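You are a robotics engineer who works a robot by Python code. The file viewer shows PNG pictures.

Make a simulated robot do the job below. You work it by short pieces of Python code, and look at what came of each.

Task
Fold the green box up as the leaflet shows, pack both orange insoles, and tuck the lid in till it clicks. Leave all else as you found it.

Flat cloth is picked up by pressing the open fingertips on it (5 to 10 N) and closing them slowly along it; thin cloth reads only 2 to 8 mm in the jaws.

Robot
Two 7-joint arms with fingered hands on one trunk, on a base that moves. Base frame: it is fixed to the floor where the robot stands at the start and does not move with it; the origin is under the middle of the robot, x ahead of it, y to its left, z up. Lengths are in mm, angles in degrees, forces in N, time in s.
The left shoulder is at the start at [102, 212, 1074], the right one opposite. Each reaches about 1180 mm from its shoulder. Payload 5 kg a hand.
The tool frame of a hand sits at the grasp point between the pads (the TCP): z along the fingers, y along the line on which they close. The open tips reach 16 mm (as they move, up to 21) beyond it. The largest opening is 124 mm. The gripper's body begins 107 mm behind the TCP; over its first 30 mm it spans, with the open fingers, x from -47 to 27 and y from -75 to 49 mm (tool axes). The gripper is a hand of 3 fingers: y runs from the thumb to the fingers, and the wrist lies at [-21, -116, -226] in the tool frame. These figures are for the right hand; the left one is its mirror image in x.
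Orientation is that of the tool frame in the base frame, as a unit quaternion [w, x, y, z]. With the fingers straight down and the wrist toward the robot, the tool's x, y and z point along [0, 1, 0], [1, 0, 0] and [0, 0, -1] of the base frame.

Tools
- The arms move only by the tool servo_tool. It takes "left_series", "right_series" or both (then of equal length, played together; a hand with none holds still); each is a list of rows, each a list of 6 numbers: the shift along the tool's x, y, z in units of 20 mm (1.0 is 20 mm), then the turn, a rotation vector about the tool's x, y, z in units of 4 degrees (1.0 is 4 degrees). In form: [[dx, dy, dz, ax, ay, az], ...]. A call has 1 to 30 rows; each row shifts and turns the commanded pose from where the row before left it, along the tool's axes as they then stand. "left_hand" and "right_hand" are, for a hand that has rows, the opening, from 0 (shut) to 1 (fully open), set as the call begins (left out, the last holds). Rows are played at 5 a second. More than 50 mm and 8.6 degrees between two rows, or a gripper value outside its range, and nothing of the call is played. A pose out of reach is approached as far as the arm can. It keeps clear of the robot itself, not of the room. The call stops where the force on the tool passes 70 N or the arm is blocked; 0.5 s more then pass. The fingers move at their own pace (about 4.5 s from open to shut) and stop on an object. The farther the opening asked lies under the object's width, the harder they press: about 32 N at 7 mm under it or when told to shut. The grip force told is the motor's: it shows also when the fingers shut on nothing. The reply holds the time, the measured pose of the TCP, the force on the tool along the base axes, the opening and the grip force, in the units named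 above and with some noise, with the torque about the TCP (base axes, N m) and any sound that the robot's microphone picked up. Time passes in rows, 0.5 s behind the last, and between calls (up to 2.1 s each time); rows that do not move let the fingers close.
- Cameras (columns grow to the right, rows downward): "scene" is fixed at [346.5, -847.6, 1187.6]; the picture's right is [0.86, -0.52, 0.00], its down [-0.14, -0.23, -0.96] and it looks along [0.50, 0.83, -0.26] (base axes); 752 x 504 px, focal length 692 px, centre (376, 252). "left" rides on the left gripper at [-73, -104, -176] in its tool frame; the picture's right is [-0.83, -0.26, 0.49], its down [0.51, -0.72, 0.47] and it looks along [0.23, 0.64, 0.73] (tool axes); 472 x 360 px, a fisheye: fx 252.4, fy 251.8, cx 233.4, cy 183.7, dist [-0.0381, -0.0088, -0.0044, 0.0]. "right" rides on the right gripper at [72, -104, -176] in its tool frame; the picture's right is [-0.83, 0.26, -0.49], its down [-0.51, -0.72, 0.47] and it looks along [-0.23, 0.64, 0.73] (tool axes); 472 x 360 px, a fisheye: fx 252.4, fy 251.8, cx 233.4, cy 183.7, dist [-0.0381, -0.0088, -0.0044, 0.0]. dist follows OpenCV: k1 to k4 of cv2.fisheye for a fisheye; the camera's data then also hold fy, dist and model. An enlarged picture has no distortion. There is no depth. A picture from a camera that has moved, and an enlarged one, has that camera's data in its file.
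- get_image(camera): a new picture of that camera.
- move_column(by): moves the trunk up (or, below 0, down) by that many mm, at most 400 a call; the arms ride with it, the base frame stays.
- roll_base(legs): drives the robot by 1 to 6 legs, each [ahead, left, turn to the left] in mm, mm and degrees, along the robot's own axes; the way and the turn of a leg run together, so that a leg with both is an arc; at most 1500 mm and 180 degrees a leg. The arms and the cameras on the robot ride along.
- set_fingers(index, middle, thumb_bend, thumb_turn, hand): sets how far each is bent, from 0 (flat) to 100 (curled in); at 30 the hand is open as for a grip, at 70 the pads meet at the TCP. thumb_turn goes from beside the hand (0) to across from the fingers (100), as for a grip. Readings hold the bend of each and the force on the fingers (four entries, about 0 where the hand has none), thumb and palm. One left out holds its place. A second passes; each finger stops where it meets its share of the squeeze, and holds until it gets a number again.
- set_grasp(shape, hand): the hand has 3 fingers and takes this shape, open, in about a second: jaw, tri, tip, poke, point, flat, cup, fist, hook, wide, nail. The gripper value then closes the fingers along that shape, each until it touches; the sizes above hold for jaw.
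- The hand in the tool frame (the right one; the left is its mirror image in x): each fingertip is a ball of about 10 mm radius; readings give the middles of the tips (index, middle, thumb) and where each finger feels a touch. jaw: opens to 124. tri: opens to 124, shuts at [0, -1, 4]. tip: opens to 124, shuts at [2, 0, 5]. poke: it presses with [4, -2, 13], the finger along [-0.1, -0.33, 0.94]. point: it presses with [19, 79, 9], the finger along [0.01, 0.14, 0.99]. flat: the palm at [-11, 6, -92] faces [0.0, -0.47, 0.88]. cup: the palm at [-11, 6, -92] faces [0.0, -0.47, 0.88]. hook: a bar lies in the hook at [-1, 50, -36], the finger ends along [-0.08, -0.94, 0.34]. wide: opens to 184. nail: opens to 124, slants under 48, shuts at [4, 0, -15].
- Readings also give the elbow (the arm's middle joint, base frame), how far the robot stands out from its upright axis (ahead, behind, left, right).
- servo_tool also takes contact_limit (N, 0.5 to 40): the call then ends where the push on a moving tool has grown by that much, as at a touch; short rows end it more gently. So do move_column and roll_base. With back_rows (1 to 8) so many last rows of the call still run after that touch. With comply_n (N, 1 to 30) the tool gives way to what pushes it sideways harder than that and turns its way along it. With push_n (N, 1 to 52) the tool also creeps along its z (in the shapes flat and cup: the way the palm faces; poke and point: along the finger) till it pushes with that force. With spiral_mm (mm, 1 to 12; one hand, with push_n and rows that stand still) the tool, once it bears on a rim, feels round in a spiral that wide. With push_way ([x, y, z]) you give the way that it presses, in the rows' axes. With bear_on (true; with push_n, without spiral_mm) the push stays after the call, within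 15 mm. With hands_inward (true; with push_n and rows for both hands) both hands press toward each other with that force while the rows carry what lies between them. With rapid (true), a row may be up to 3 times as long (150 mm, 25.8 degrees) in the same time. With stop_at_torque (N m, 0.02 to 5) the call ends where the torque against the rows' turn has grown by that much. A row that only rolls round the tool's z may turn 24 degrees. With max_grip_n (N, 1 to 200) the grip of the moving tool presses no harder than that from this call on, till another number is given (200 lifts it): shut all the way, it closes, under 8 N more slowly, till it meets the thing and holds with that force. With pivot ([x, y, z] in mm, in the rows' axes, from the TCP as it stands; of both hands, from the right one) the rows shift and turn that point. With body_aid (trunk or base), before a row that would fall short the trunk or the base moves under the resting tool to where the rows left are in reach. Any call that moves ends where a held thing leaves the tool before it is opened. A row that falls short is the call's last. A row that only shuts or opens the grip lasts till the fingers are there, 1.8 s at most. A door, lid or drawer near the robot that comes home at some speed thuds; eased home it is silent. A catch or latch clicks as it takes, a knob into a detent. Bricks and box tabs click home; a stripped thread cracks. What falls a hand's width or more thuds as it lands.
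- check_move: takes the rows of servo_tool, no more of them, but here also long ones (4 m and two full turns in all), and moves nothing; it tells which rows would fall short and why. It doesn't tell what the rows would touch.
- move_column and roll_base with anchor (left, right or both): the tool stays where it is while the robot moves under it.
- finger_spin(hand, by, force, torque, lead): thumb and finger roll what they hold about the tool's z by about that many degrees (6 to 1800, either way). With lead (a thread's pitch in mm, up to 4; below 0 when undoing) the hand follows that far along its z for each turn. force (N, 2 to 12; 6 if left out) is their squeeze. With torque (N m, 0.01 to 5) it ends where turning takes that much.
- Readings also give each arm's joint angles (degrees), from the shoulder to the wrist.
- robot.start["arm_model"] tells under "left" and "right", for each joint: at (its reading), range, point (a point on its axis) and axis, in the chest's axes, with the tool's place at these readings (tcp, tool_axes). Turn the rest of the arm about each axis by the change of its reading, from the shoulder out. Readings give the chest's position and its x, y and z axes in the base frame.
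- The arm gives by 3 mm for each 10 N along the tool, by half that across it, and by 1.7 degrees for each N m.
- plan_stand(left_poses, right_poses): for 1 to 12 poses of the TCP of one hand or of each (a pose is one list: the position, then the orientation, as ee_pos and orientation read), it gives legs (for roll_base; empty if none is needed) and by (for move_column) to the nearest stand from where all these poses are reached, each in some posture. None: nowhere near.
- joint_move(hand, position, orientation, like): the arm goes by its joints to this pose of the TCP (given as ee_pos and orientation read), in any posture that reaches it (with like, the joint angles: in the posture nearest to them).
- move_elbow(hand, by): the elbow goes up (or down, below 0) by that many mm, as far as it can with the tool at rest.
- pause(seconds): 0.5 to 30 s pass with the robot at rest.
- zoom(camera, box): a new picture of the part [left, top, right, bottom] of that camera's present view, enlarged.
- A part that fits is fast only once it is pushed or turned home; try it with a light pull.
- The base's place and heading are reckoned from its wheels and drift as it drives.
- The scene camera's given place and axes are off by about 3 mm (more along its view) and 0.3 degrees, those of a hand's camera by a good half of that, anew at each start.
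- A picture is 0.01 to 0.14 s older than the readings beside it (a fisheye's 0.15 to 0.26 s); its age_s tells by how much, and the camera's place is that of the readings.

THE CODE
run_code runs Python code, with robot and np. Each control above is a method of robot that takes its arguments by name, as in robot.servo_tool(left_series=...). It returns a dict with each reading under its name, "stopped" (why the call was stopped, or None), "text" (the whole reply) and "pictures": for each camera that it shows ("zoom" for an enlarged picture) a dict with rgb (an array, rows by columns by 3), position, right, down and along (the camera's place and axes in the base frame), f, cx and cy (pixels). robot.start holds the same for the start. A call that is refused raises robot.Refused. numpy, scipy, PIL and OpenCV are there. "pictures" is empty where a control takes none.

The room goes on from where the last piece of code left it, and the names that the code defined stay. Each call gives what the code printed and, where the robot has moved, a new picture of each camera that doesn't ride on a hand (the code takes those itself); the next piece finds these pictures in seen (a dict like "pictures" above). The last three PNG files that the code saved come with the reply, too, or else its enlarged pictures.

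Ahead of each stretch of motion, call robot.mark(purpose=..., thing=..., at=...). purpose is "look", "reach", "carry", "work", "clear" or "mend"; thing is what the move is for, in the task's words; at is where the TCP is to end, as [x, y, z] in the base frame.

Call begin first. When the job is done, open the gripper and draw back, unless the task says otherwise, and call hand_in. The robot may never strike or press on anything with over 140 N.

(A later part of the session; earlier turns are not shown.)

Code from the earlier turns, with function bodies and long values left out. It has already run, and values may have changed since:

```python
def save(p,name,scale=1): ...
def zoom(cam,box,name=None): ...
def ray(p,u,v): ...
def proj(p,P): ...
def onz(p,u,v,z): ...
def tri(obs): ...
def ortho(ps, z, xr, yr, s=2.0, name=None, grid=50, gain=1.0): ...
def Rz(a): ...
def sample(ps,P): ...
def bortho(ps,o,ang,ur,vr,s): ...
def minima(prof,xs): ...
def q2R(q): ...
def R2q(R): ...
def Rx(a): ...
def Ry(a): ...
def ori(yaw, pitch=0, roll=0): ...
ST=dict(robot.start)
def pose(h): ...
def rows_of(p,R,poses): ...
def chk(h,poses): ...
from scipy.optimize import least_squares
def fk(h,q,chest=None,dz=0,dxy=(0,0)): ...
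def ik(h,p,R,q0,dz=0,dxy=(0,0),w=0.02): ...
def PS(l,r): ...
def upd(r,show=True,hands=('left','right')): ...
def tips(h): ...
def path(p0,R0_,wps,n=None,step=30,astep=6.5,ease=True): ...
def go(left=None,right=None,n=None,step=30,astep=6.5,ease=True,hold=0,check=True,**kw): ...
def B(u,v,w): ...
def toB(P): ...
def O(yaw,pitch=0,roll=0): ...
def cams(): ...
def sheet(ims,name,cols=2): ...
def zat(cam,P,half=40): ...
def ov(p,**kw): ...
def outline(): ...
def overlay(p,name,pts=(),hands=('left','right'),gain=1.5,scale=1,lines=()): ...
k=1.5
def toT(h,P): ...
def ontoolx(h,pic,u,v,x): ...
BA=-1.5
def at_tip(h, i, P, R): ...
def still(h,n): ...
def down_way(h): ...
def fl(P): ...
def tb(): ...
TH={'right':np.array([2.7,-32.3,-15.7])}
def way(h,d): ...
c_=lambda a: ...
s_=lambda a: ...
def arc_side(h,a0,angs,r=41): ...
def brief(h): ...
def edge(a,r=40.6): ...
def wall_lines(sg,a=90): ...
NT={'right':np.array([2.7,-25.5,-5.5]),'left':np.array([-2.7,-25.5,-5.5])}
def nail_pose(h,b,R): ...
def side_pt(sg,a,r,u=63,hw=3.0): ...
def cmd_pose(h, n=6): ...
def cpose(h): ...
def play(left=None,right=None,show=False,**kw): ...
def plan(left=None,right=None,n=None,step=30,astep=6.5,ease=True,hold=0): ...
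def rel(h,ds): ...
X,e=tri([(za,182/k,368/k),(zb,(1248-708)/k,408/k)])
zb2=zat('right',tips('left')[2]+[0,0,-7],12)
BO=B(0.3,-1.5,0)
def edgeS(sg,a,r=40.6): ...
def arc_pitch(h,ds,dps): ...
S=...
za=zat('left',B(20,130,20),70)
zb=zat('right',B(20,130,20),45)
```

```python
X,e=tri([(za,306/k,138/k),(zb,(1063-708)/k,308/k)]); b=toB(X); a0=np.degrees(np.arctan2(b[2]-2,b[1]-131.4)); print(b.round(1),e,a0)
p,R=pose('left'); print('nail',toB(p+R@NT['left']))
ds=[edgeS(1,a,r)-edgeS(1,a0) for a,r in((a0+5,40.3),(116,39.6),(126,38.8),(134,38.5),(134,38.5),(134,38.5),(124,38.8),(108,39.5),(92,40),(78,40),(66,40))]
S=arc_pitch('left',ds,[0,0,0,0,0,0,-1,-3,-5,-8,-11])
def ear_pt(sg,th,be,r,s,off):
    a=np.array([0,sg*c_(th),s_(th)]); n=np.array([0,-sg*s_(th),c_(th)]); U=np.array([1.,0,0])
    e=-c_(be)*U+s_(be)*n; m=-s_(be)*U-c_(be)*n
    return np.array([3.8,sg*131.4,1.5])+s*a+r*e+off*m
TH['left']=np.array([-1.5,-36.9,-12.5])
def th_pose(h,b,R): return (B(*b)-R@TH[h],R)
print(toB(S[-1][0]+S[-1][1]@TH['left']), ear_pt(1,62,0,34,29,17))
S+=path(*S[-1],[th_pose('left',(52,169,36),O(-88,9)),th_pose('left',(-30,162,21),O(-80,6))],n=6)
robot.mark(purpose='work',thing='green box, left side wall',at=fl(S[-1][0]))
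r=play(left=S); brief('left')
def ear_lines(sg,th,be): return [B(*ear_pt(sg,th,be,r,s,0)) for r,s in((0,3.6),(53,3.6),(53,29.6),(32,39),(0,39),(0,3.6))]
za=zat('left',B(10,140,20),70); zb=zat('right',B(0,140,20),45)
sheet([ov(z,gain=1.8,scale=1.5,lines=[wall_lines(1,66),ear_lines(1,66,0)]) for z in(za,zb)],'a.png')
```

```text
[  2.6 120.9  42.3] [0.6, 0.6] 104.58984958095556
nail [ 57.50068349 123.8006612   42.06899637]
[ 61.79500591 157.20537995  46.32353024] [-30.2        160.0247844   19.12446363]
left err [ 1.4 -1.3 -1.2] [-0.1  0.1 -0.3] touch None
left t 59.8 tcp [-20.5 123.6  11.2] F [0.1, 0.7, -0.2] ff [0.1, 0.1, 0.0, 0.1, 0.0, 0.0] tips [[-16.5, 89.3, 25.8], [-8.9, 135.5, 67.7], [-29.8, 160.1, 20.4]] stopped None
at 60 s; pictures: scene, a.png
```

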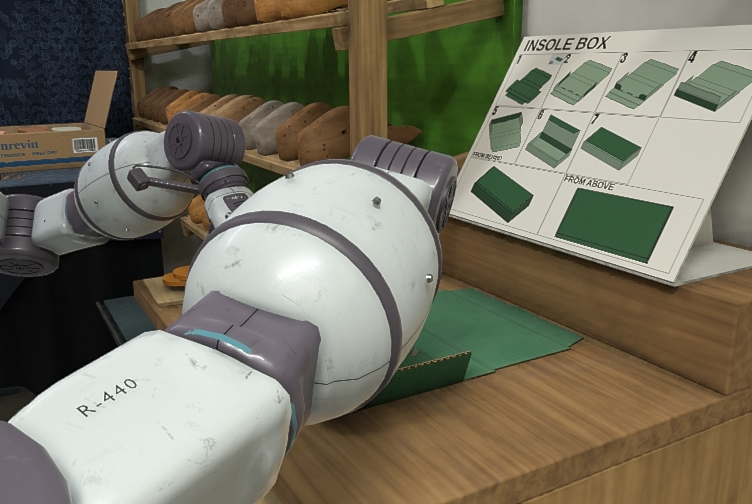

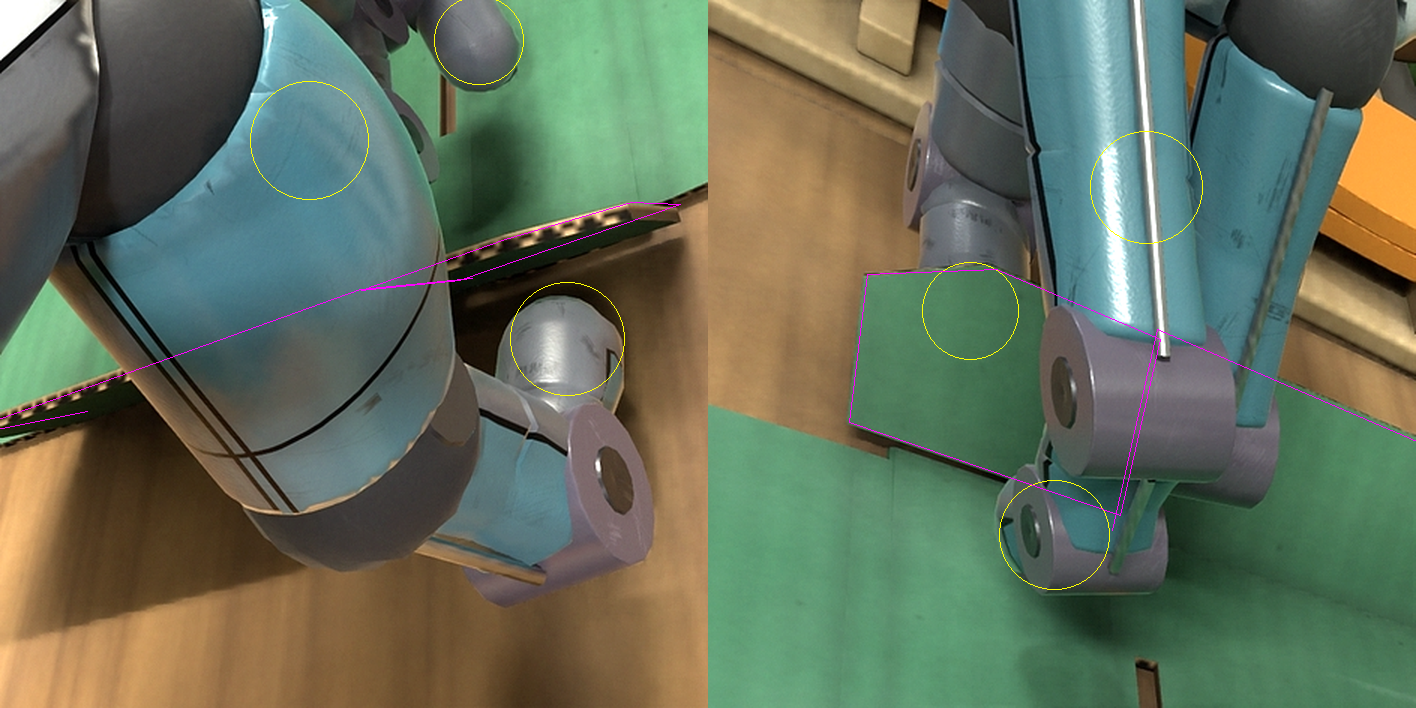

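```python
seq=[(0,68,26,-80),(10,74,25,-77),(25,76,24,-72),(42,76,23,-66),(59,74,22,-60),(76,71,22,-54),(93,68,22,-48),(110,66,22,-41),(125,64,22,-35),(138,63,22,-30),(146,62,22,-27),(146,62,22,-27)]
S=[th_pose('left',ear_pt(1,th,be,35,s,12),O(yw,6)) for be,th,s,yw in seq]
def cm(**S): 
    t=robot.check_move(**{h+'_series':rows_of(*cpose(h),v) for h,v in S.items()})['text']
    if 'short' in t: raise RuntimeError(t)
cm(left=S)
robot.mark(purpose='work',thing='green box, left ear',at=fl(S[-1][0]))
r=play(left=S); brief('left')
za=zat('left',B(20,120,30),70); zb=zat('right',B(20,120,30),45)
sheet([ov(z,gain=1.8,scale=1.5,lines=[wall_lines(1,62),ear_lines(1,62,146)]) for z in(za,zb)],'a.png')
```

```text
left err [-0.3 -0.3  1. ] [0.1 0.  0.2] touch [None, None, [6.3, -34.9, -9.8]]
left t 62.6 tcp [60.4 99.4 27.2] F [-0.2, -0.8, 0.5] ff [0.1, 0.0, 0.0, 0.0, 0.6, 0.0] tips [[90.3, 82.1, 41.7], [57.8, 115.5, 83.7], [26.7, 113.9, 36.3]] stopped None
at 63 s; pictures: scene, a.png
```

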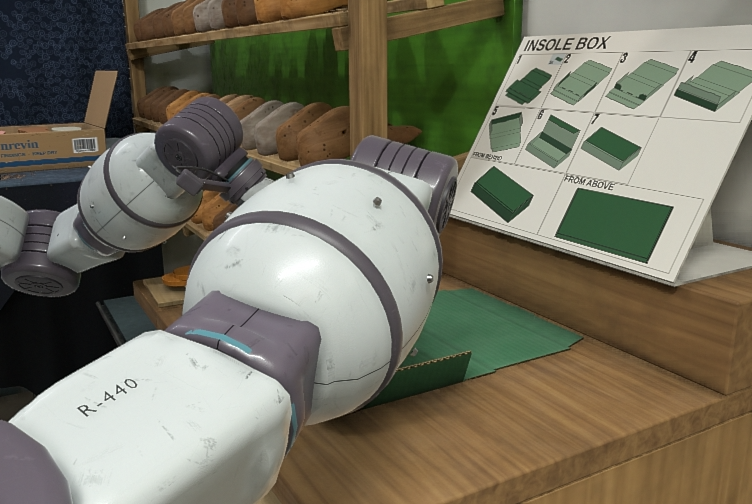

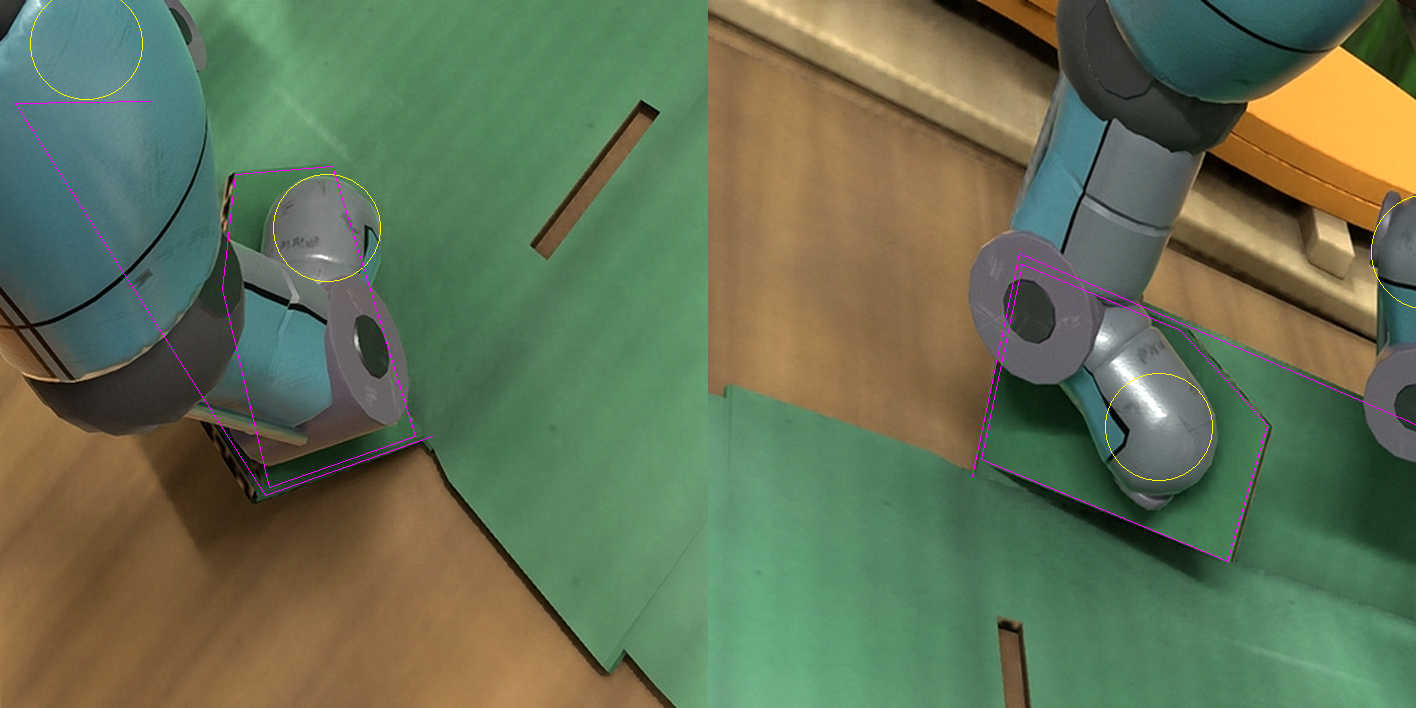

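```python
TH['right']=np.array([1.5,-36.9,-12.5])
SL=[th_pose('left',(23,109,42),O(-28,6)),th_pose('left',(18,106,56),O(-31,5)),th_pose('left',(18,108,68),O(-36,4))]
SL+=path(*SL[-1],[(B(82,97,48),O(-90,-8))],n=10)
cr=cpose('right')
SR=[cr]*3+path(*cr,[th_pose('right',(30,-100,58),O(64,3)),th_pose('right',(-12,-160,62),O(75,6)),th_pose('right',(-28,-167,38),O(79,6)),th_pose('right',(-30,-162,22),O(80,6))],n=10)
cm(left=SL,right=SR)
robot.mark(purpose='reach',thing='green box: floor (left hand) and right ear (right hand)',at=fl(SR[-1][0]))
r=play(left=SL,right=SR,left_hand=1.0,right_hand=0.42); brief('left'); brief('right')
robot.mark(purpose='reach',thing='green box, floor (to hold it down)',at=fl(B(82,95,27)))
r=upd(robot.set_grasp(shape='jaw',hand='left'),False); brief('left')
za=zat('left',B(0,120,25),70); zb=zat('right',B(10,110,30),45); zc=zat('left',B(0,-140,20),45); zd=zat('right',B(0,-140,20),70)
sheet([ov(z,gain=1.8,scale=1.5,lines=[wall_lines(1,65),ear_lines(1,65,70),wall_lines(-1,66),ear_lines(-1,66,0),outline()]) for z in(za,zb,zc,zd)],'a.png')
```

```text
left err [ 1.8 -0.3 -0.9] [-0.3  0.1  0.1] touch None
right err [-1.3  0.1 -0.5] [ 0.2 -0.1 -0. ] touch None
left t 66.2 tcp [83.8 96.7 47.1] F [0.2, 0.1, 0.3] ff [0.0, 0.0, 0.0, 0.1, 0.0, 0.0] tips [[83.4, 30.0, 35.1], [97.2, 92.8, 104.3], [82.8, 168.6, 55.1]] stopped None
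right t 66.2 tcp [ -23.3 -124.8   12.9] F [-0.1, 0.4, 0.3] ff [0.0, 0.0, 0.0, 0.1, 0.0, 0.0] tips [[-19.0, -89.8, 28.6], [-11.8, -136.6, 68.9], [-32.3, -161.8, 22.1]] stopped None
left t 67.1 tcp [83.8 96.7 47. ] F [-0.4, -0.5, 0.0] ff [0.0, 0.0, 0.0, 0.0, 0.1, 0.0] tips [[75.5, 26.9, 33.2], [99.7, 34.9, 34.0], [82.8, 168.6, 55.0]] stopped None
at 67 s; pictures: scene, a.png
```

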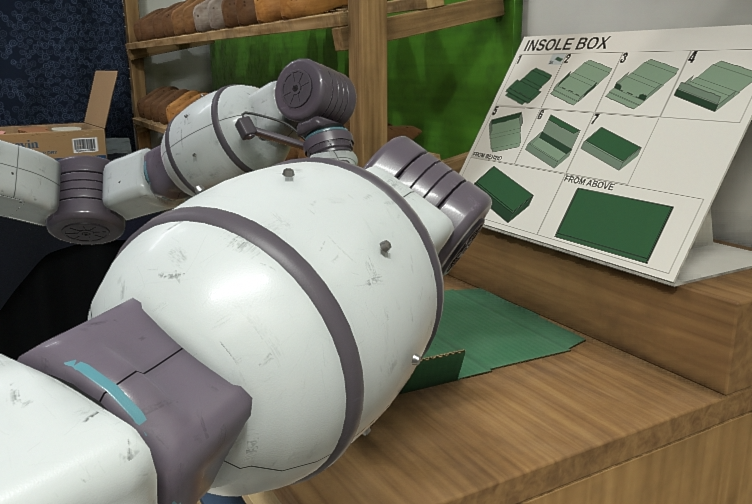

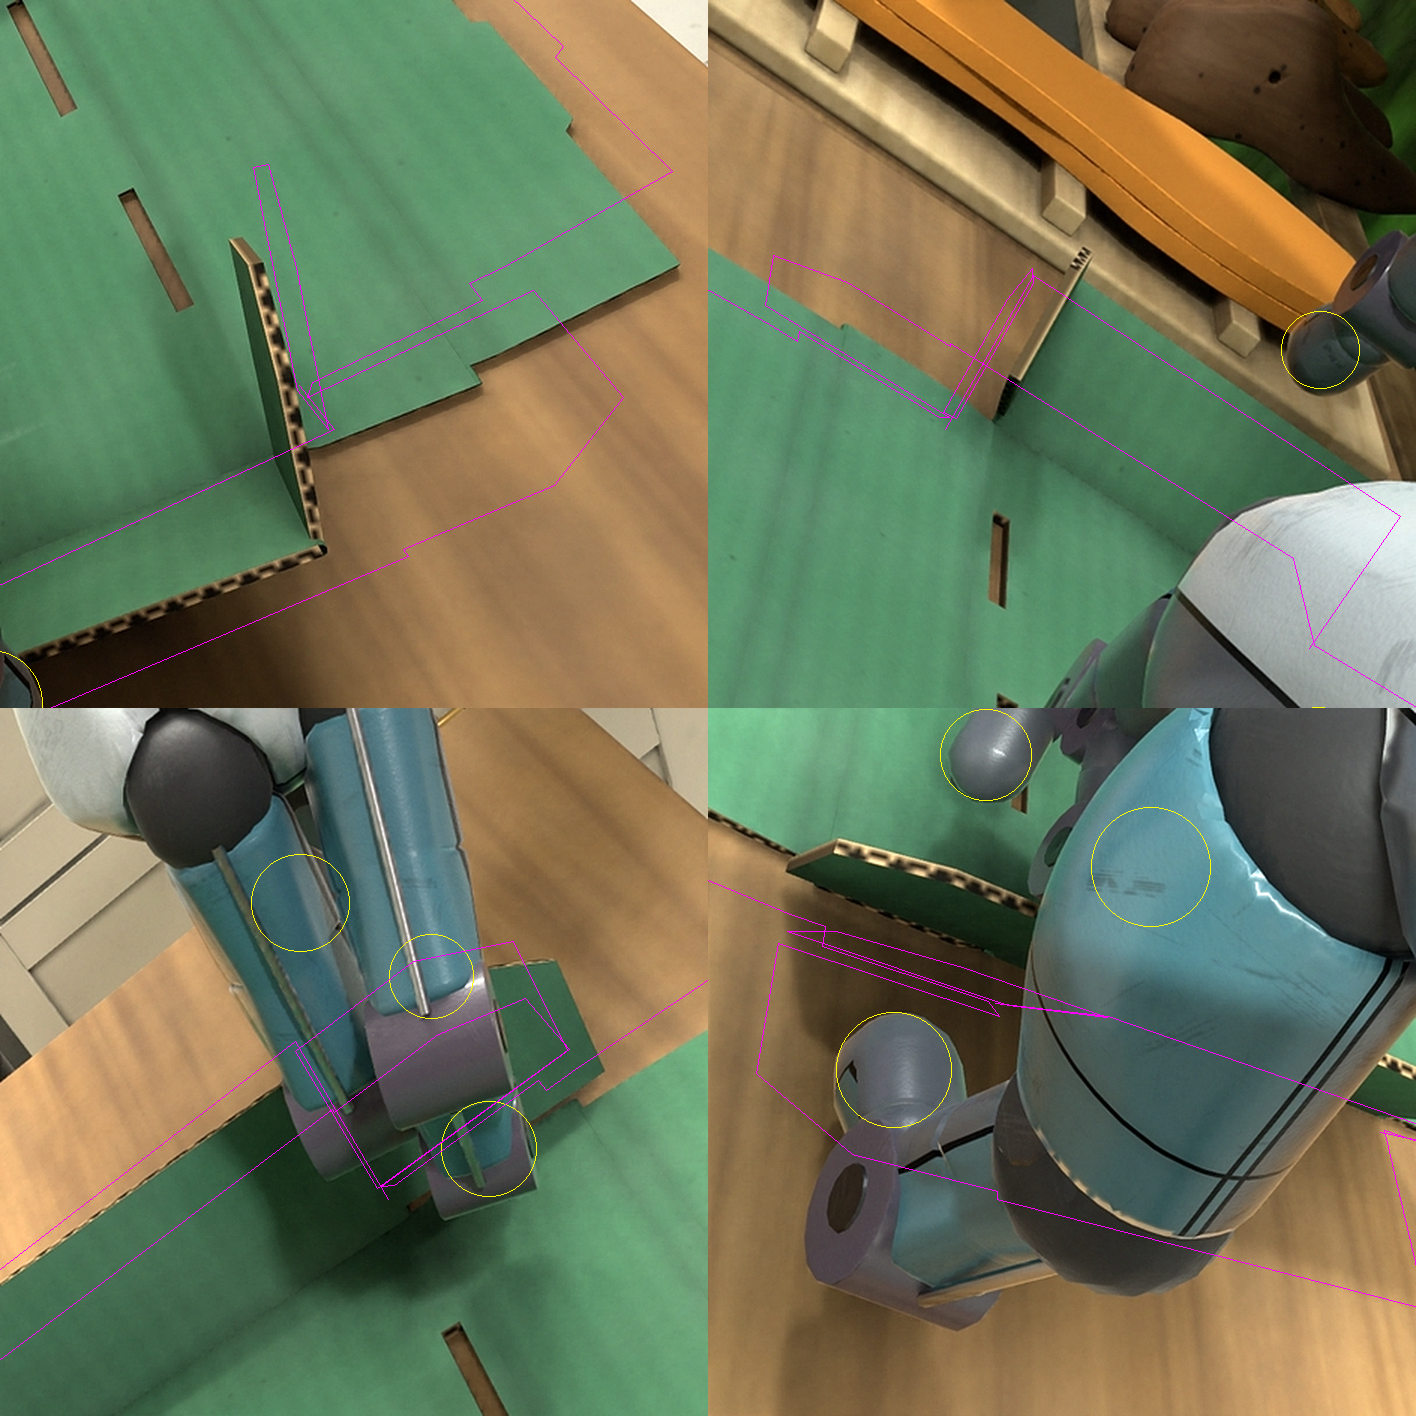

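```python
def fitbox(obs,apply=True):
    global BO,BA
    def f(x):
        out=[]
        for p,u,v,b in obs:
            P=np.array([x[0],x[1],BO[2]])+Rz(x[2])@np.array(b,float)
            o,d=ray(p,u,v); out+=list(np.cross(d,P-o))
        return out
    s=least_squares(f,[BO[0],BO[1],BA]); print('fit',s.x.round(2),np.linalg.norm(np.reshape(s.fun,(-1,3)),axis=1).round(1))
    if apply: BO=np.array([s.x[0],s.x[1],BO[2]]); BA=float(s.x[2])
print(BO,BA)
fitbox([(za,678/k,264/k,(-87,126.5,3)),(za,481/k,382/k,(-40.5,132.5,3)),(za,156/k,249/k,(7.6,72.5,3)),(zb,137/k,324/k,(-40.5,132.5,3)),(zb,291/k,560/k,(7.6,72.5,3)),(zc,577/k,391/k,(-40.5,-132.5,3))])
zs=zoom('scene',[400,270,610,410])
LN=[wall_lines(1,65),ear_lines(1,65,72),wall_lines(-1,66),ear_lines(-1,66,0),outline()]
sheet([ov(z,gain=1.8,scale=1.5,lines=LN) for z in(za,zb,zc,zd)],'a.png'); overlay(zs,'b.png',lines=LN,hands=()); tb()
```

```text
[ 652.21308847 -183.00017134  859.2       ] -1.5
fit [ 656.53 -170.68   -4.73] [1.3 0.9 0.8 0.9 1.1 0.9]
left tips(box) [[70.6, 18.5, 33.2], [94.3, 27.9, 34.0], [69.9, 160.4, 55.0]]
right tips(box) [[-17.1, -103.4, 28.6], [-7.3, -149.7, 68.9], [-26.4, -176.1, 22.1]]
at 68 s; pictures: a.png, b.png
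```

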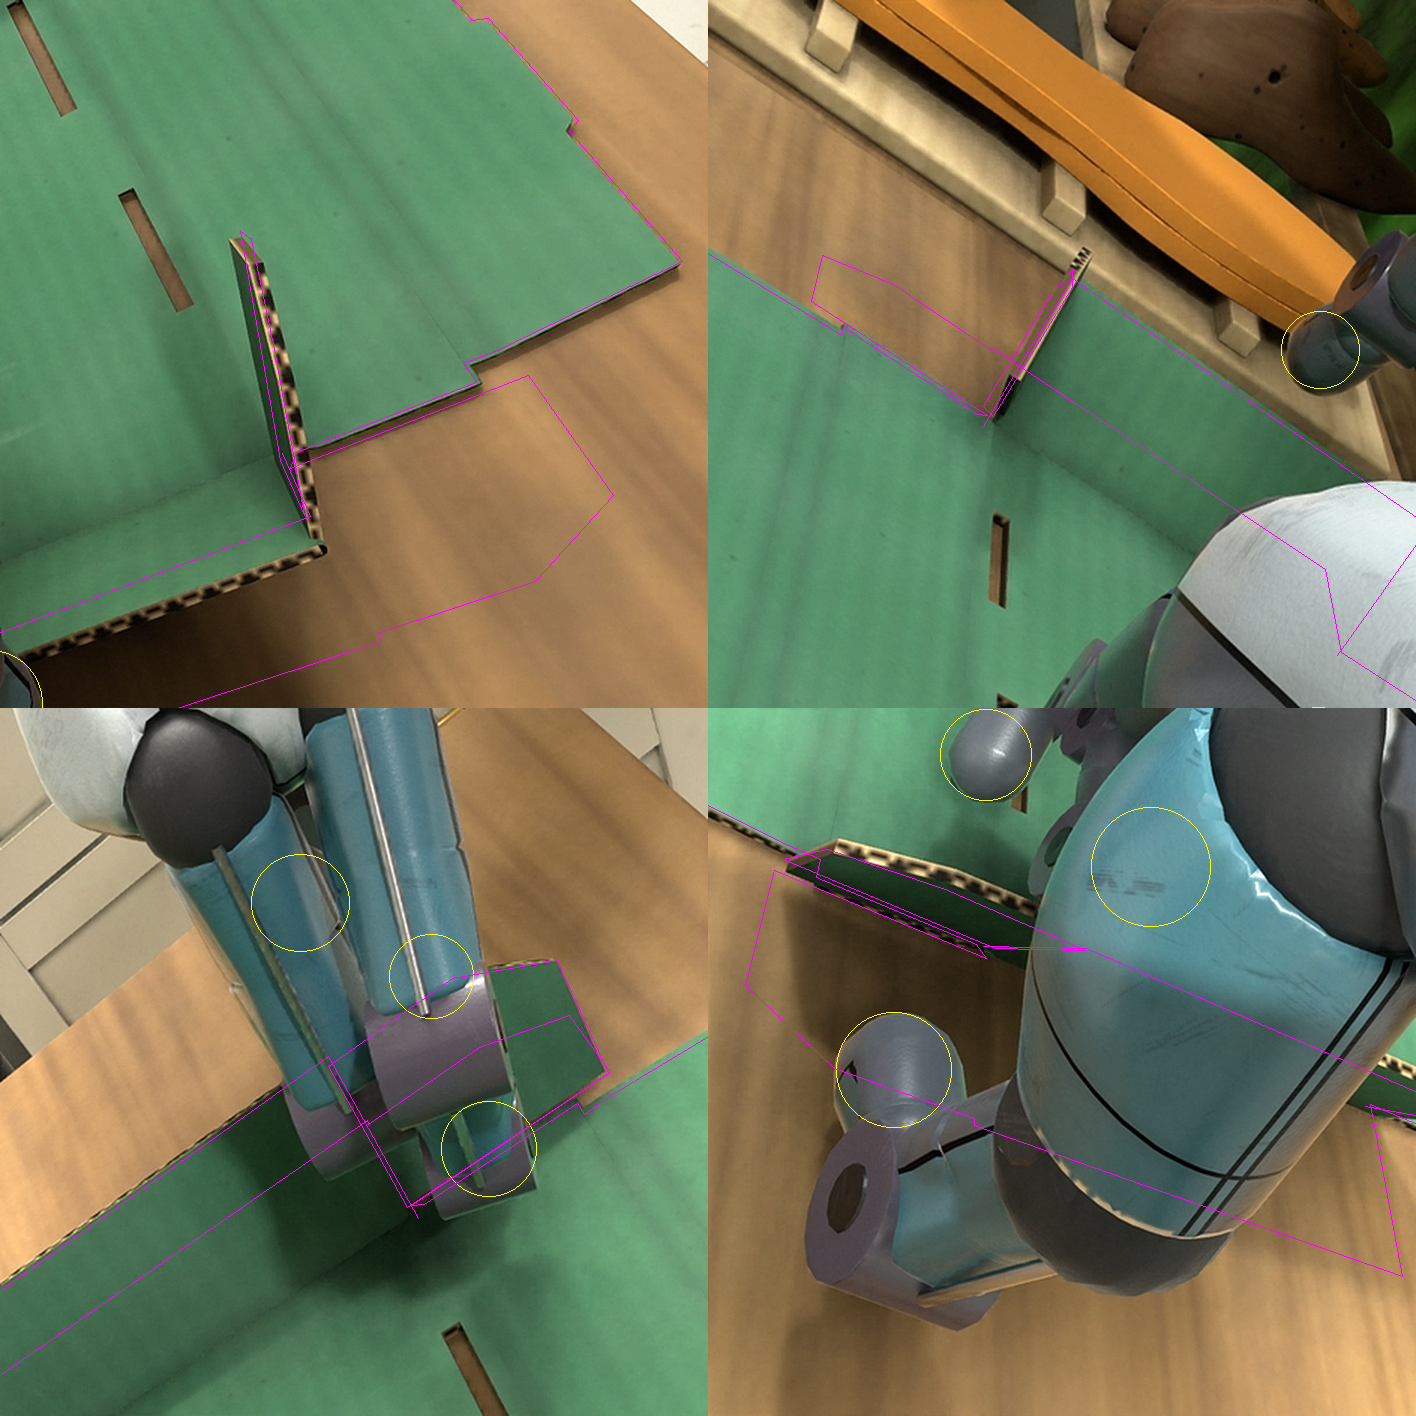

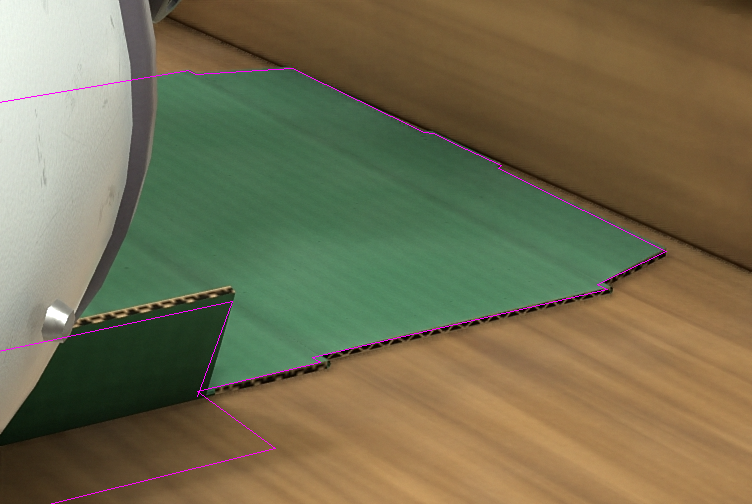

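```python
robot.mark(purpose='reach',thing='green box: floor (left hand) and right ear (right hand)',at=fl(B(82,96,30)))
go(left=[(B(81,95,42),O(-90,-8)),(B(82,96,30),O(-90,-8))],right=[th_pose('right',(-30,-161,21),O(80,6))],n=4)
robot.mark(purpose='work',thing='green box, hold its floor down',at=fl(B(82,96,26)))
r=upd(robot.servo_tool(left_series=still('left',6),push_n=22,push_way=way('left',(0,0,-1)),bear_on=True),False); brief('left'); print(r.get('left_touch'))
seq=[(0,68,26,80),(10,74,25,77),(25,76,24,72),(42,76,23,66),(59,75,22,60),(76,73,22,54),(93,71,22,48),(110,70,22,41),(125,69,21,35),(138,68,21,30),(146,68,21,27),(146,68,21,27)]
S=[th_pose('right',ear_pt(-1,th,be,35,s,12),O(yw,6)) for be,th,s,yw in seq]
seq=[(134,71,21,25),(115,75,21,23),(95,78,21,21),(75,78,21,19),(58,76,21,17)]
S+=[th_pose('right',ear_pt(-1,th,be,35,s,12),O(yw,6)) for be,th,s,yw in seq]
print(toB(S[-1][0]+S[-1][1]@TH['right']),toB(S[-1][0]+S[-1][1]@np.array(ST['right_fingertips'][0])))
S+=path(*S[-1],[th_pose('right',(-50,-72,29),O(11,7)),th_pose('right',(-96,-42,25),O(1,8)),th_pose('right',(-103,-40,15.5),O(0,8))],n=8)
cm(right=S)
robot.mark(purpose='work',thing='green box, right ear',at=fl(S[11][0]))
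r=play(right=S[:12]); brief('right')
robot.mark(purpose='reach',thing='green box, front wall',at=fl(S[-1][0]))
r=play(right=S[12:]); brief('right'); brief('left')
za=zat('left',B(0,120,25),70); zb=zat('right',B(10,80,20),70); zc=zat('left',B(0,-130,20),45); zd=zat('right',B(-70,-30,3),60)
LN=[wall_lines(1,58),ear_lines(1,58,72),wall_lines(-1,66),ear_lines(-1,66,72),outline()]
sheet([ov(z,gain=1.8,scale=1.5,lines=LN) for z in(za,zb,zc,zd)],'a.png')
```

```text
left err [0.3 2.8 0.9] [ 0.1 -0.4  0.6] touch None
right err [-0.2 -1.2 -0.3] [-0.3  0.3  0.1] touch None
left t 70.7 tcp [81.3 96.4 24.7] F [1.9, 4.3, 20.6] ff [0.0, 20.5, 0.1, 0.0, 0.0, 0.0] tips [[74.2, 26.0, 13.3], [97.3, 26.6, 14.4], [80.0, 169.2, 30.1]] stopped None
[None, [10.2, 72.1, 15.1], None]
[ -24.9237514  -113.85049006   27.51847048] [ 45.02773162 -92.04589878  34.51560005]
right err [ 0.4 -1.7 -0.2] [ 0.1 -0.6  0. ] touch [None, None, [-7.1, -35.9, -8.7]]
right t 74.4 tcp [ 61.2 -97.6  23.3] F [-0.7, 0.3, 0.6] ff [0.1, 0.0, 0.0, 0.0, 0.7, 0.2] tips [[91.6, -79.9, 39.2], [58.4, -114.0, 79.3], [26.8, -113.1, 32.7]] stopped None
right err [ 0.4 -1.3  1.3] [0.1 0.3 0. ] touch None
right t 77.5 tcp [-64.2 -42.8   9.6] F [1.0, 0.3, 0.2] ff [0.0, 0.1, 0.0, 0.0, 0.0, 0.0] tips [[-29.4, -40.9, 26.2], [-75.3, -56.2, 65.3], [-102.1, -41.0, 18.3]] stopped None
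left t 77.5 tcp [82.7 96.4 25.7] F [0.4, 4.8, 19.2] ff [0.0, 20.4, 0.0, 0.0, 0.1, 0.0] tips [[75.4, 26.1, 14.5], [100.2, 23.7, 13.9], [81.5, 169.2, 31.0]] stopped None
at 77 s; pictures: scene, a.png
```

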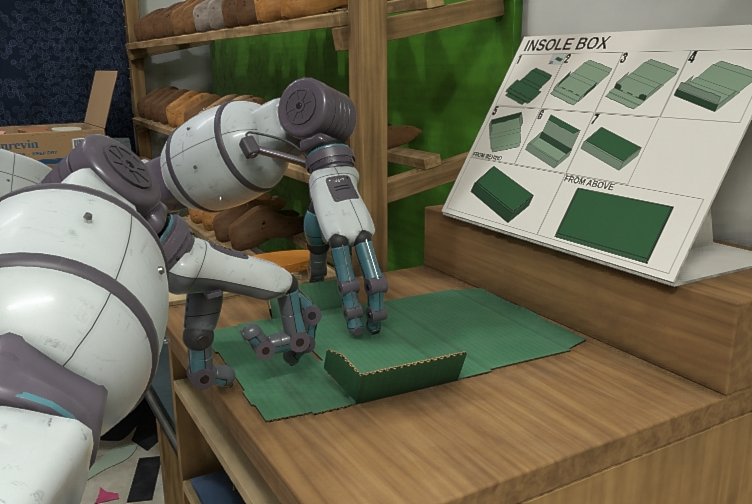

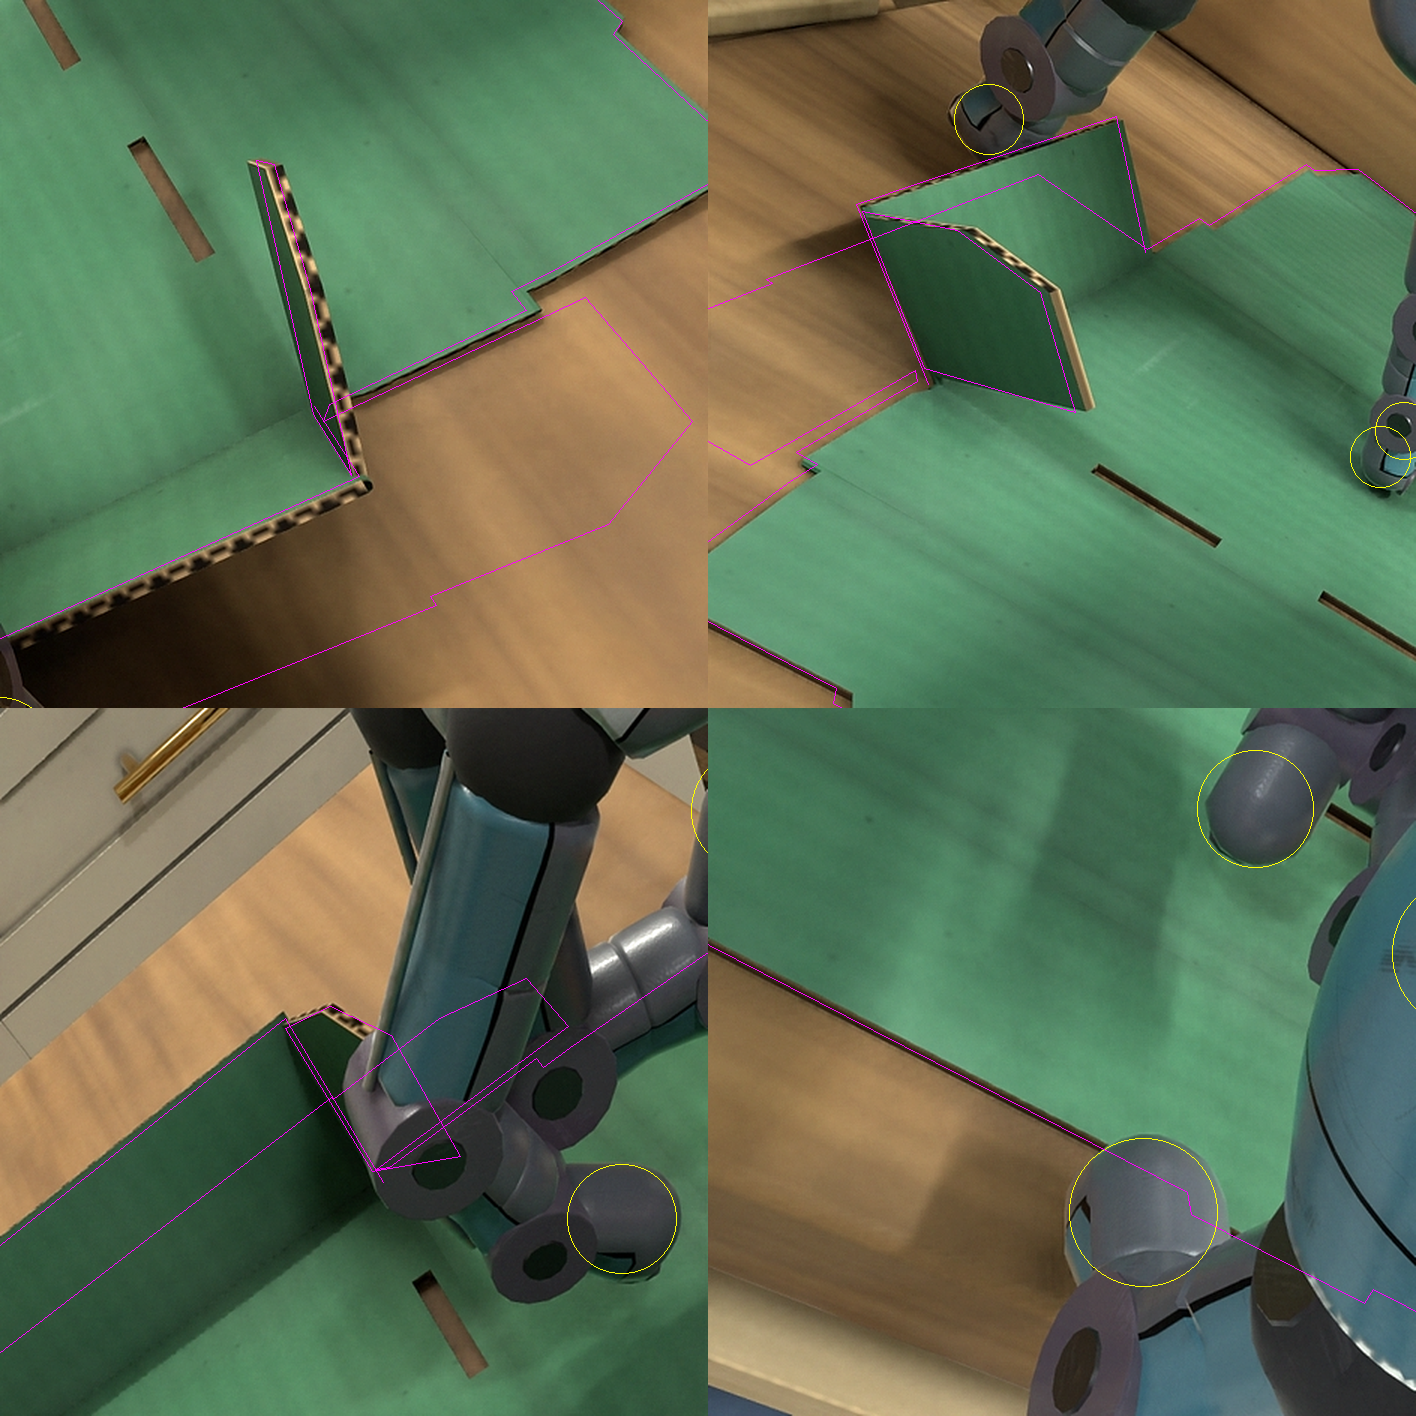

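```python
s1=zoom('scene',[175,300,340,410]); s2=zoom('scene',[300,310,480,430])
overlay(s1,'a.png',lines=LN,scale=1.5,gain=1.8); overlay(s2,'b.png',lines=LN,scale=1.5,gain=1.8)
print(ST['right_fingertips'],ST['right_joint angles'],ST['left_joint angles'])
X,e=tri([(za,369/k,486/k),(zb,(861-708)/k,208/k)]); print(toB(X).round(1),e)
X,e=tri([(za,255/k,162/k),(zb,(1056-708)/k,290/k)]); print(toB(X).round(1),e)
```

```text
[[1.9, 36.7, -11.8], [-13.4, -3.5, -56.7], [1.8, -36.4, -13.7]] [68.8, 59.1, -46.7, 141.6, 27.8, -90.6, 68.2] [93.2, 17.2, -52.8, 86.8, 77.8, -87.6, -36.8]
[  3.  153.6  34.9] [1.3, 1.3]
[-10.  102.5  54.3] [0.1, 0.1]
at 77 s; pictures: a.png, b.png
```

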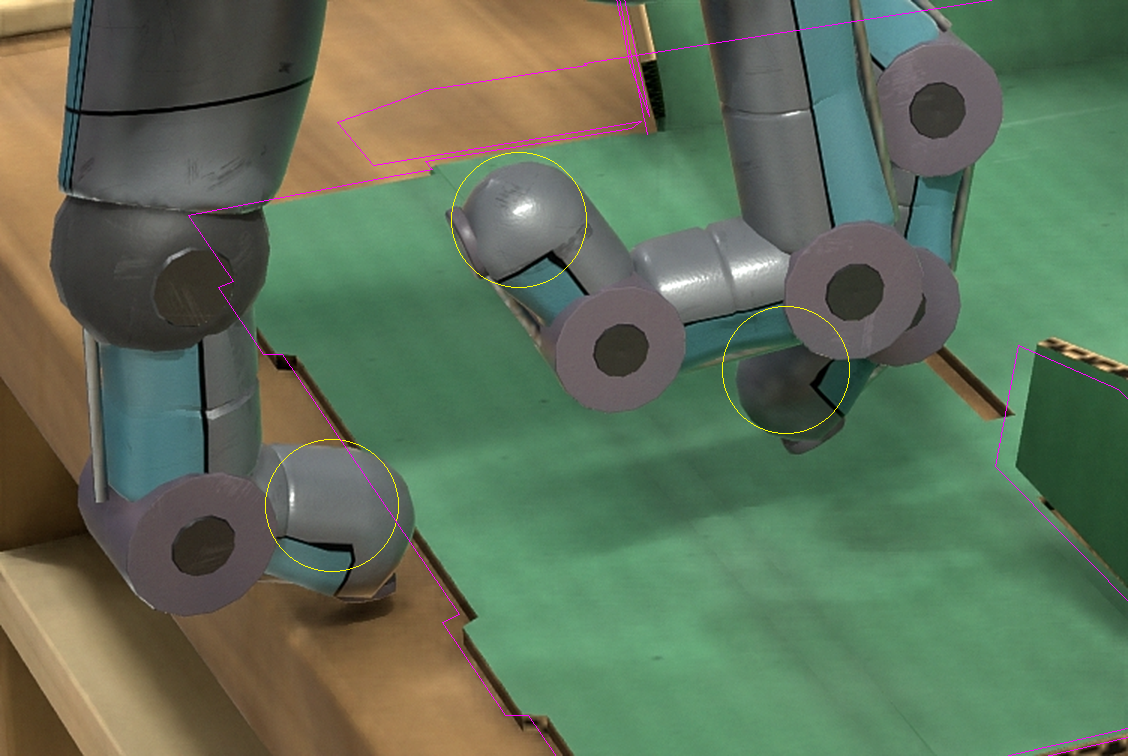

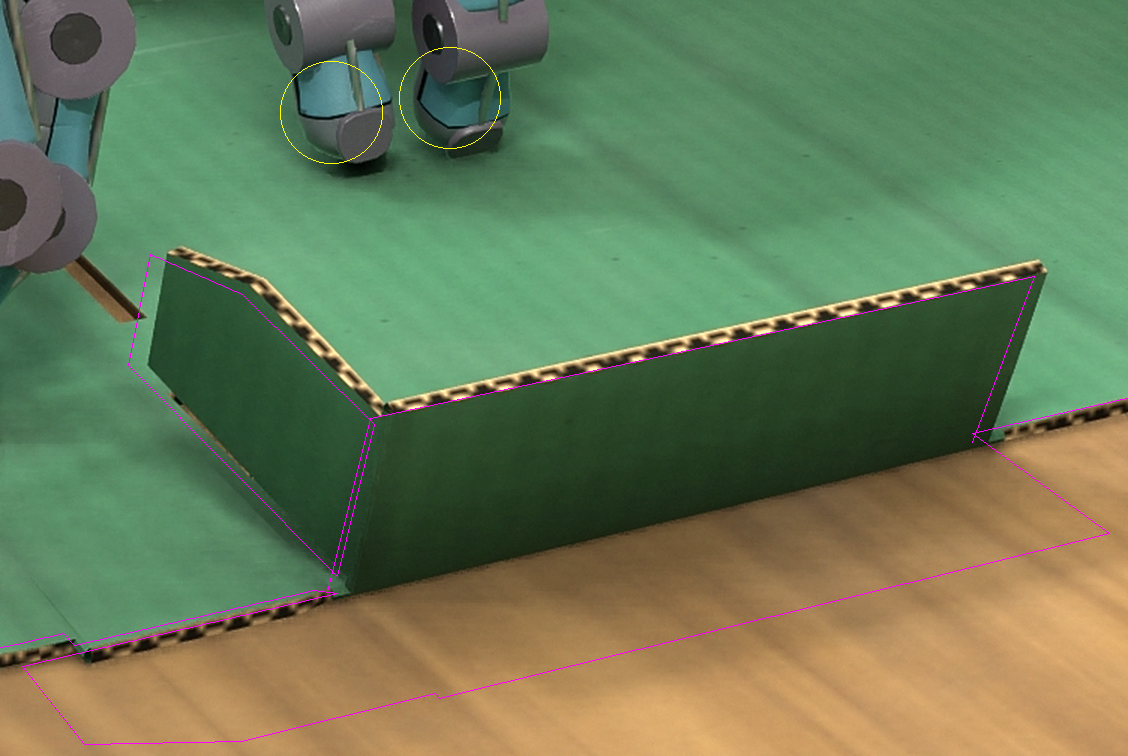

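```python
TH['right']=np.array([1.8,-38,-11.5])
S=path(*cpose('right'),[th_pose('right',(-101,-80,17),O(0,8)),th_pose('right',(-100,-116,13.5),O(0,8))],n=5)
cm(right=S)
robot.mark(purpose='reach',thing='green box, front wall',at=fl(S[-1][0]))
r=play(right=S,right_hand=0.45); brief('right'); print(ST['right_fingertips'],ST['right_gripper_width'],ST['right_joint angles'])
s1=zat('scene',tips('right')[2],63); overlay(s1,'a.png',lines=LN,scale=1.5,gain=1.8)
zd=zat('right',B(-80,-100,3),50); overlay(zd,'b.png',lines=LN,scale=1.5,gain=1.8)
```

```text
right err [-2.   0.8  5.4] [-0.1 -0.8  0.8] touch [[-4.1, 47.2, -11.3], [-19.4, 49.1, -30.0], None]
right t 79.0 tcp [ -62.8 -117.2   12.8] F [-8.8, 7.7, 6.9] ff [10.9, 2.6, 0.0, 0.1, 0.0, 0.1] tips [[-31.0, -113.6, 27.3], [-76.3, -130.4, 68.3], [-101.7, -116.3, 17.1]] stopped None
[[3.1, 33.7, -9.5], [-13.0, -5.1, -56.9], [1.5, -37.8, -10.2]] 54.6 [62.8, 72.2, -41.3, 141.2, 31.9, -76.9, 67.4]
at 80 s; pictures: scene, a.png, b.png
```

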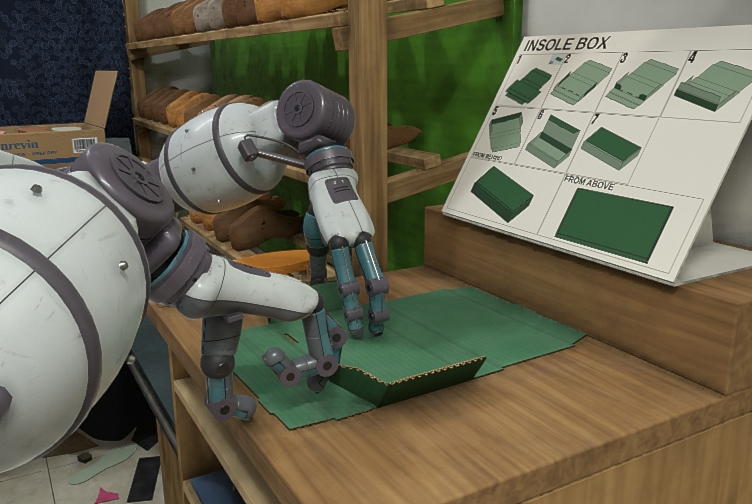

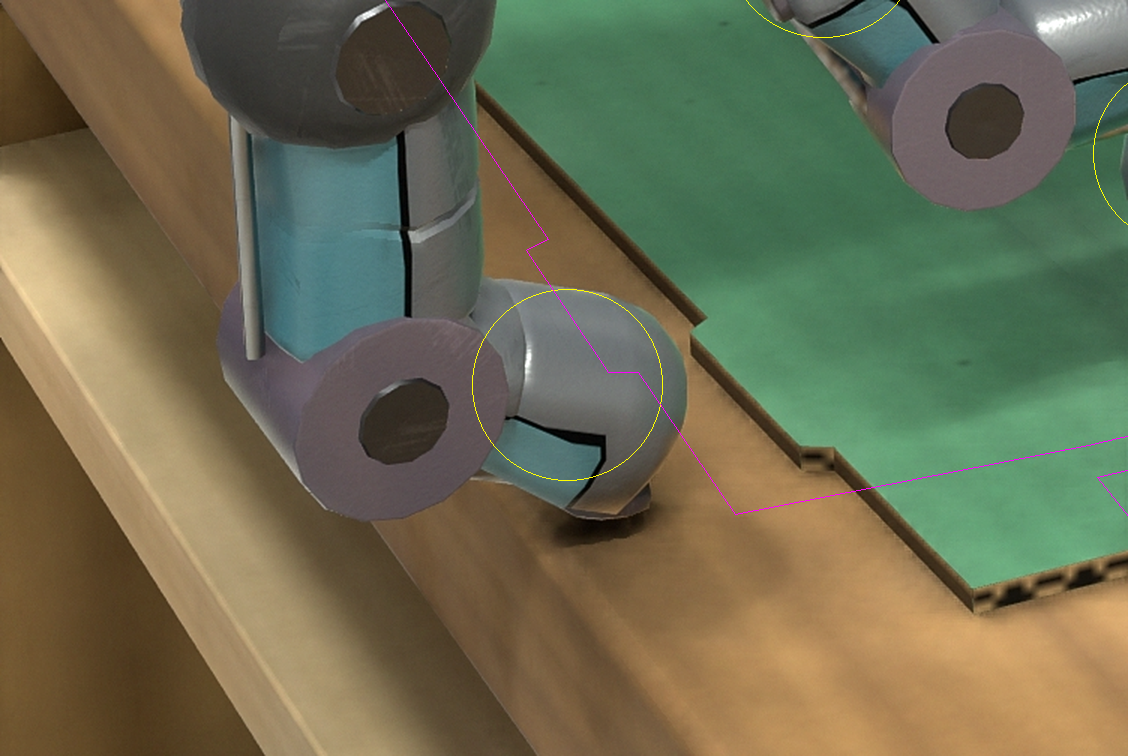

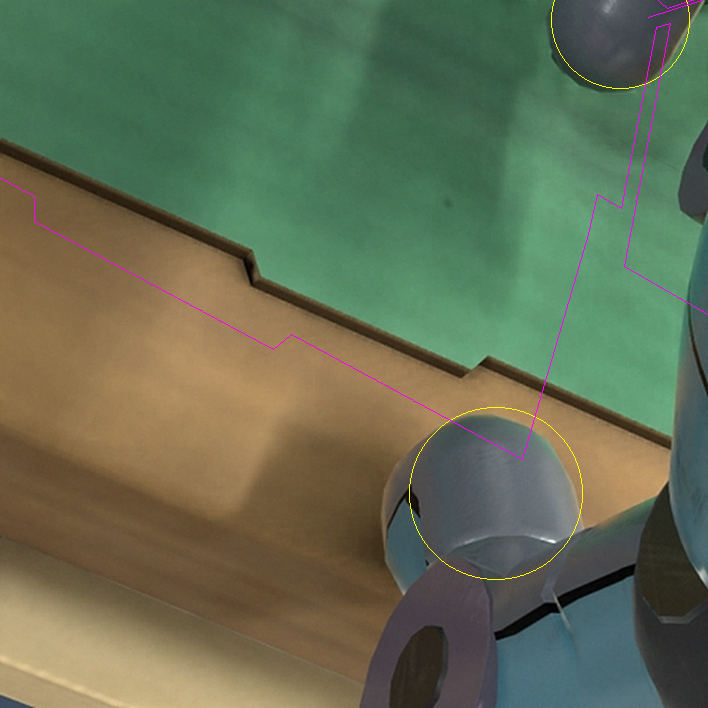

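```python
s2=zoom('scene',[270,310,500,450]); overlay(s2,'a.png',scale=1.5,gain=1.8)
za=zat('left',B(0,100,10),80); zb=zat('right',B(0,40,3),75); zc=zat('left',B(0,-130,20),45)
sheet([ov(z,gain=1.8,scale=1.5) for z in(za,zb,zc,zd)],'b.png'); brief('left')
```

```text
left t 79.0 tcp [81.1 94.9 25.8] F [2.7, -4.1, 19.6] ff [0.0, 19.8, 0.0, 0.1, 0.1, 0.0] tips [[74.0, 24.4, 15.0], [99.9, 16.4, 16.3], [79.8, 167.7, 30.7]] stopped None
at 82 s; pictures: a.png, b.png
```

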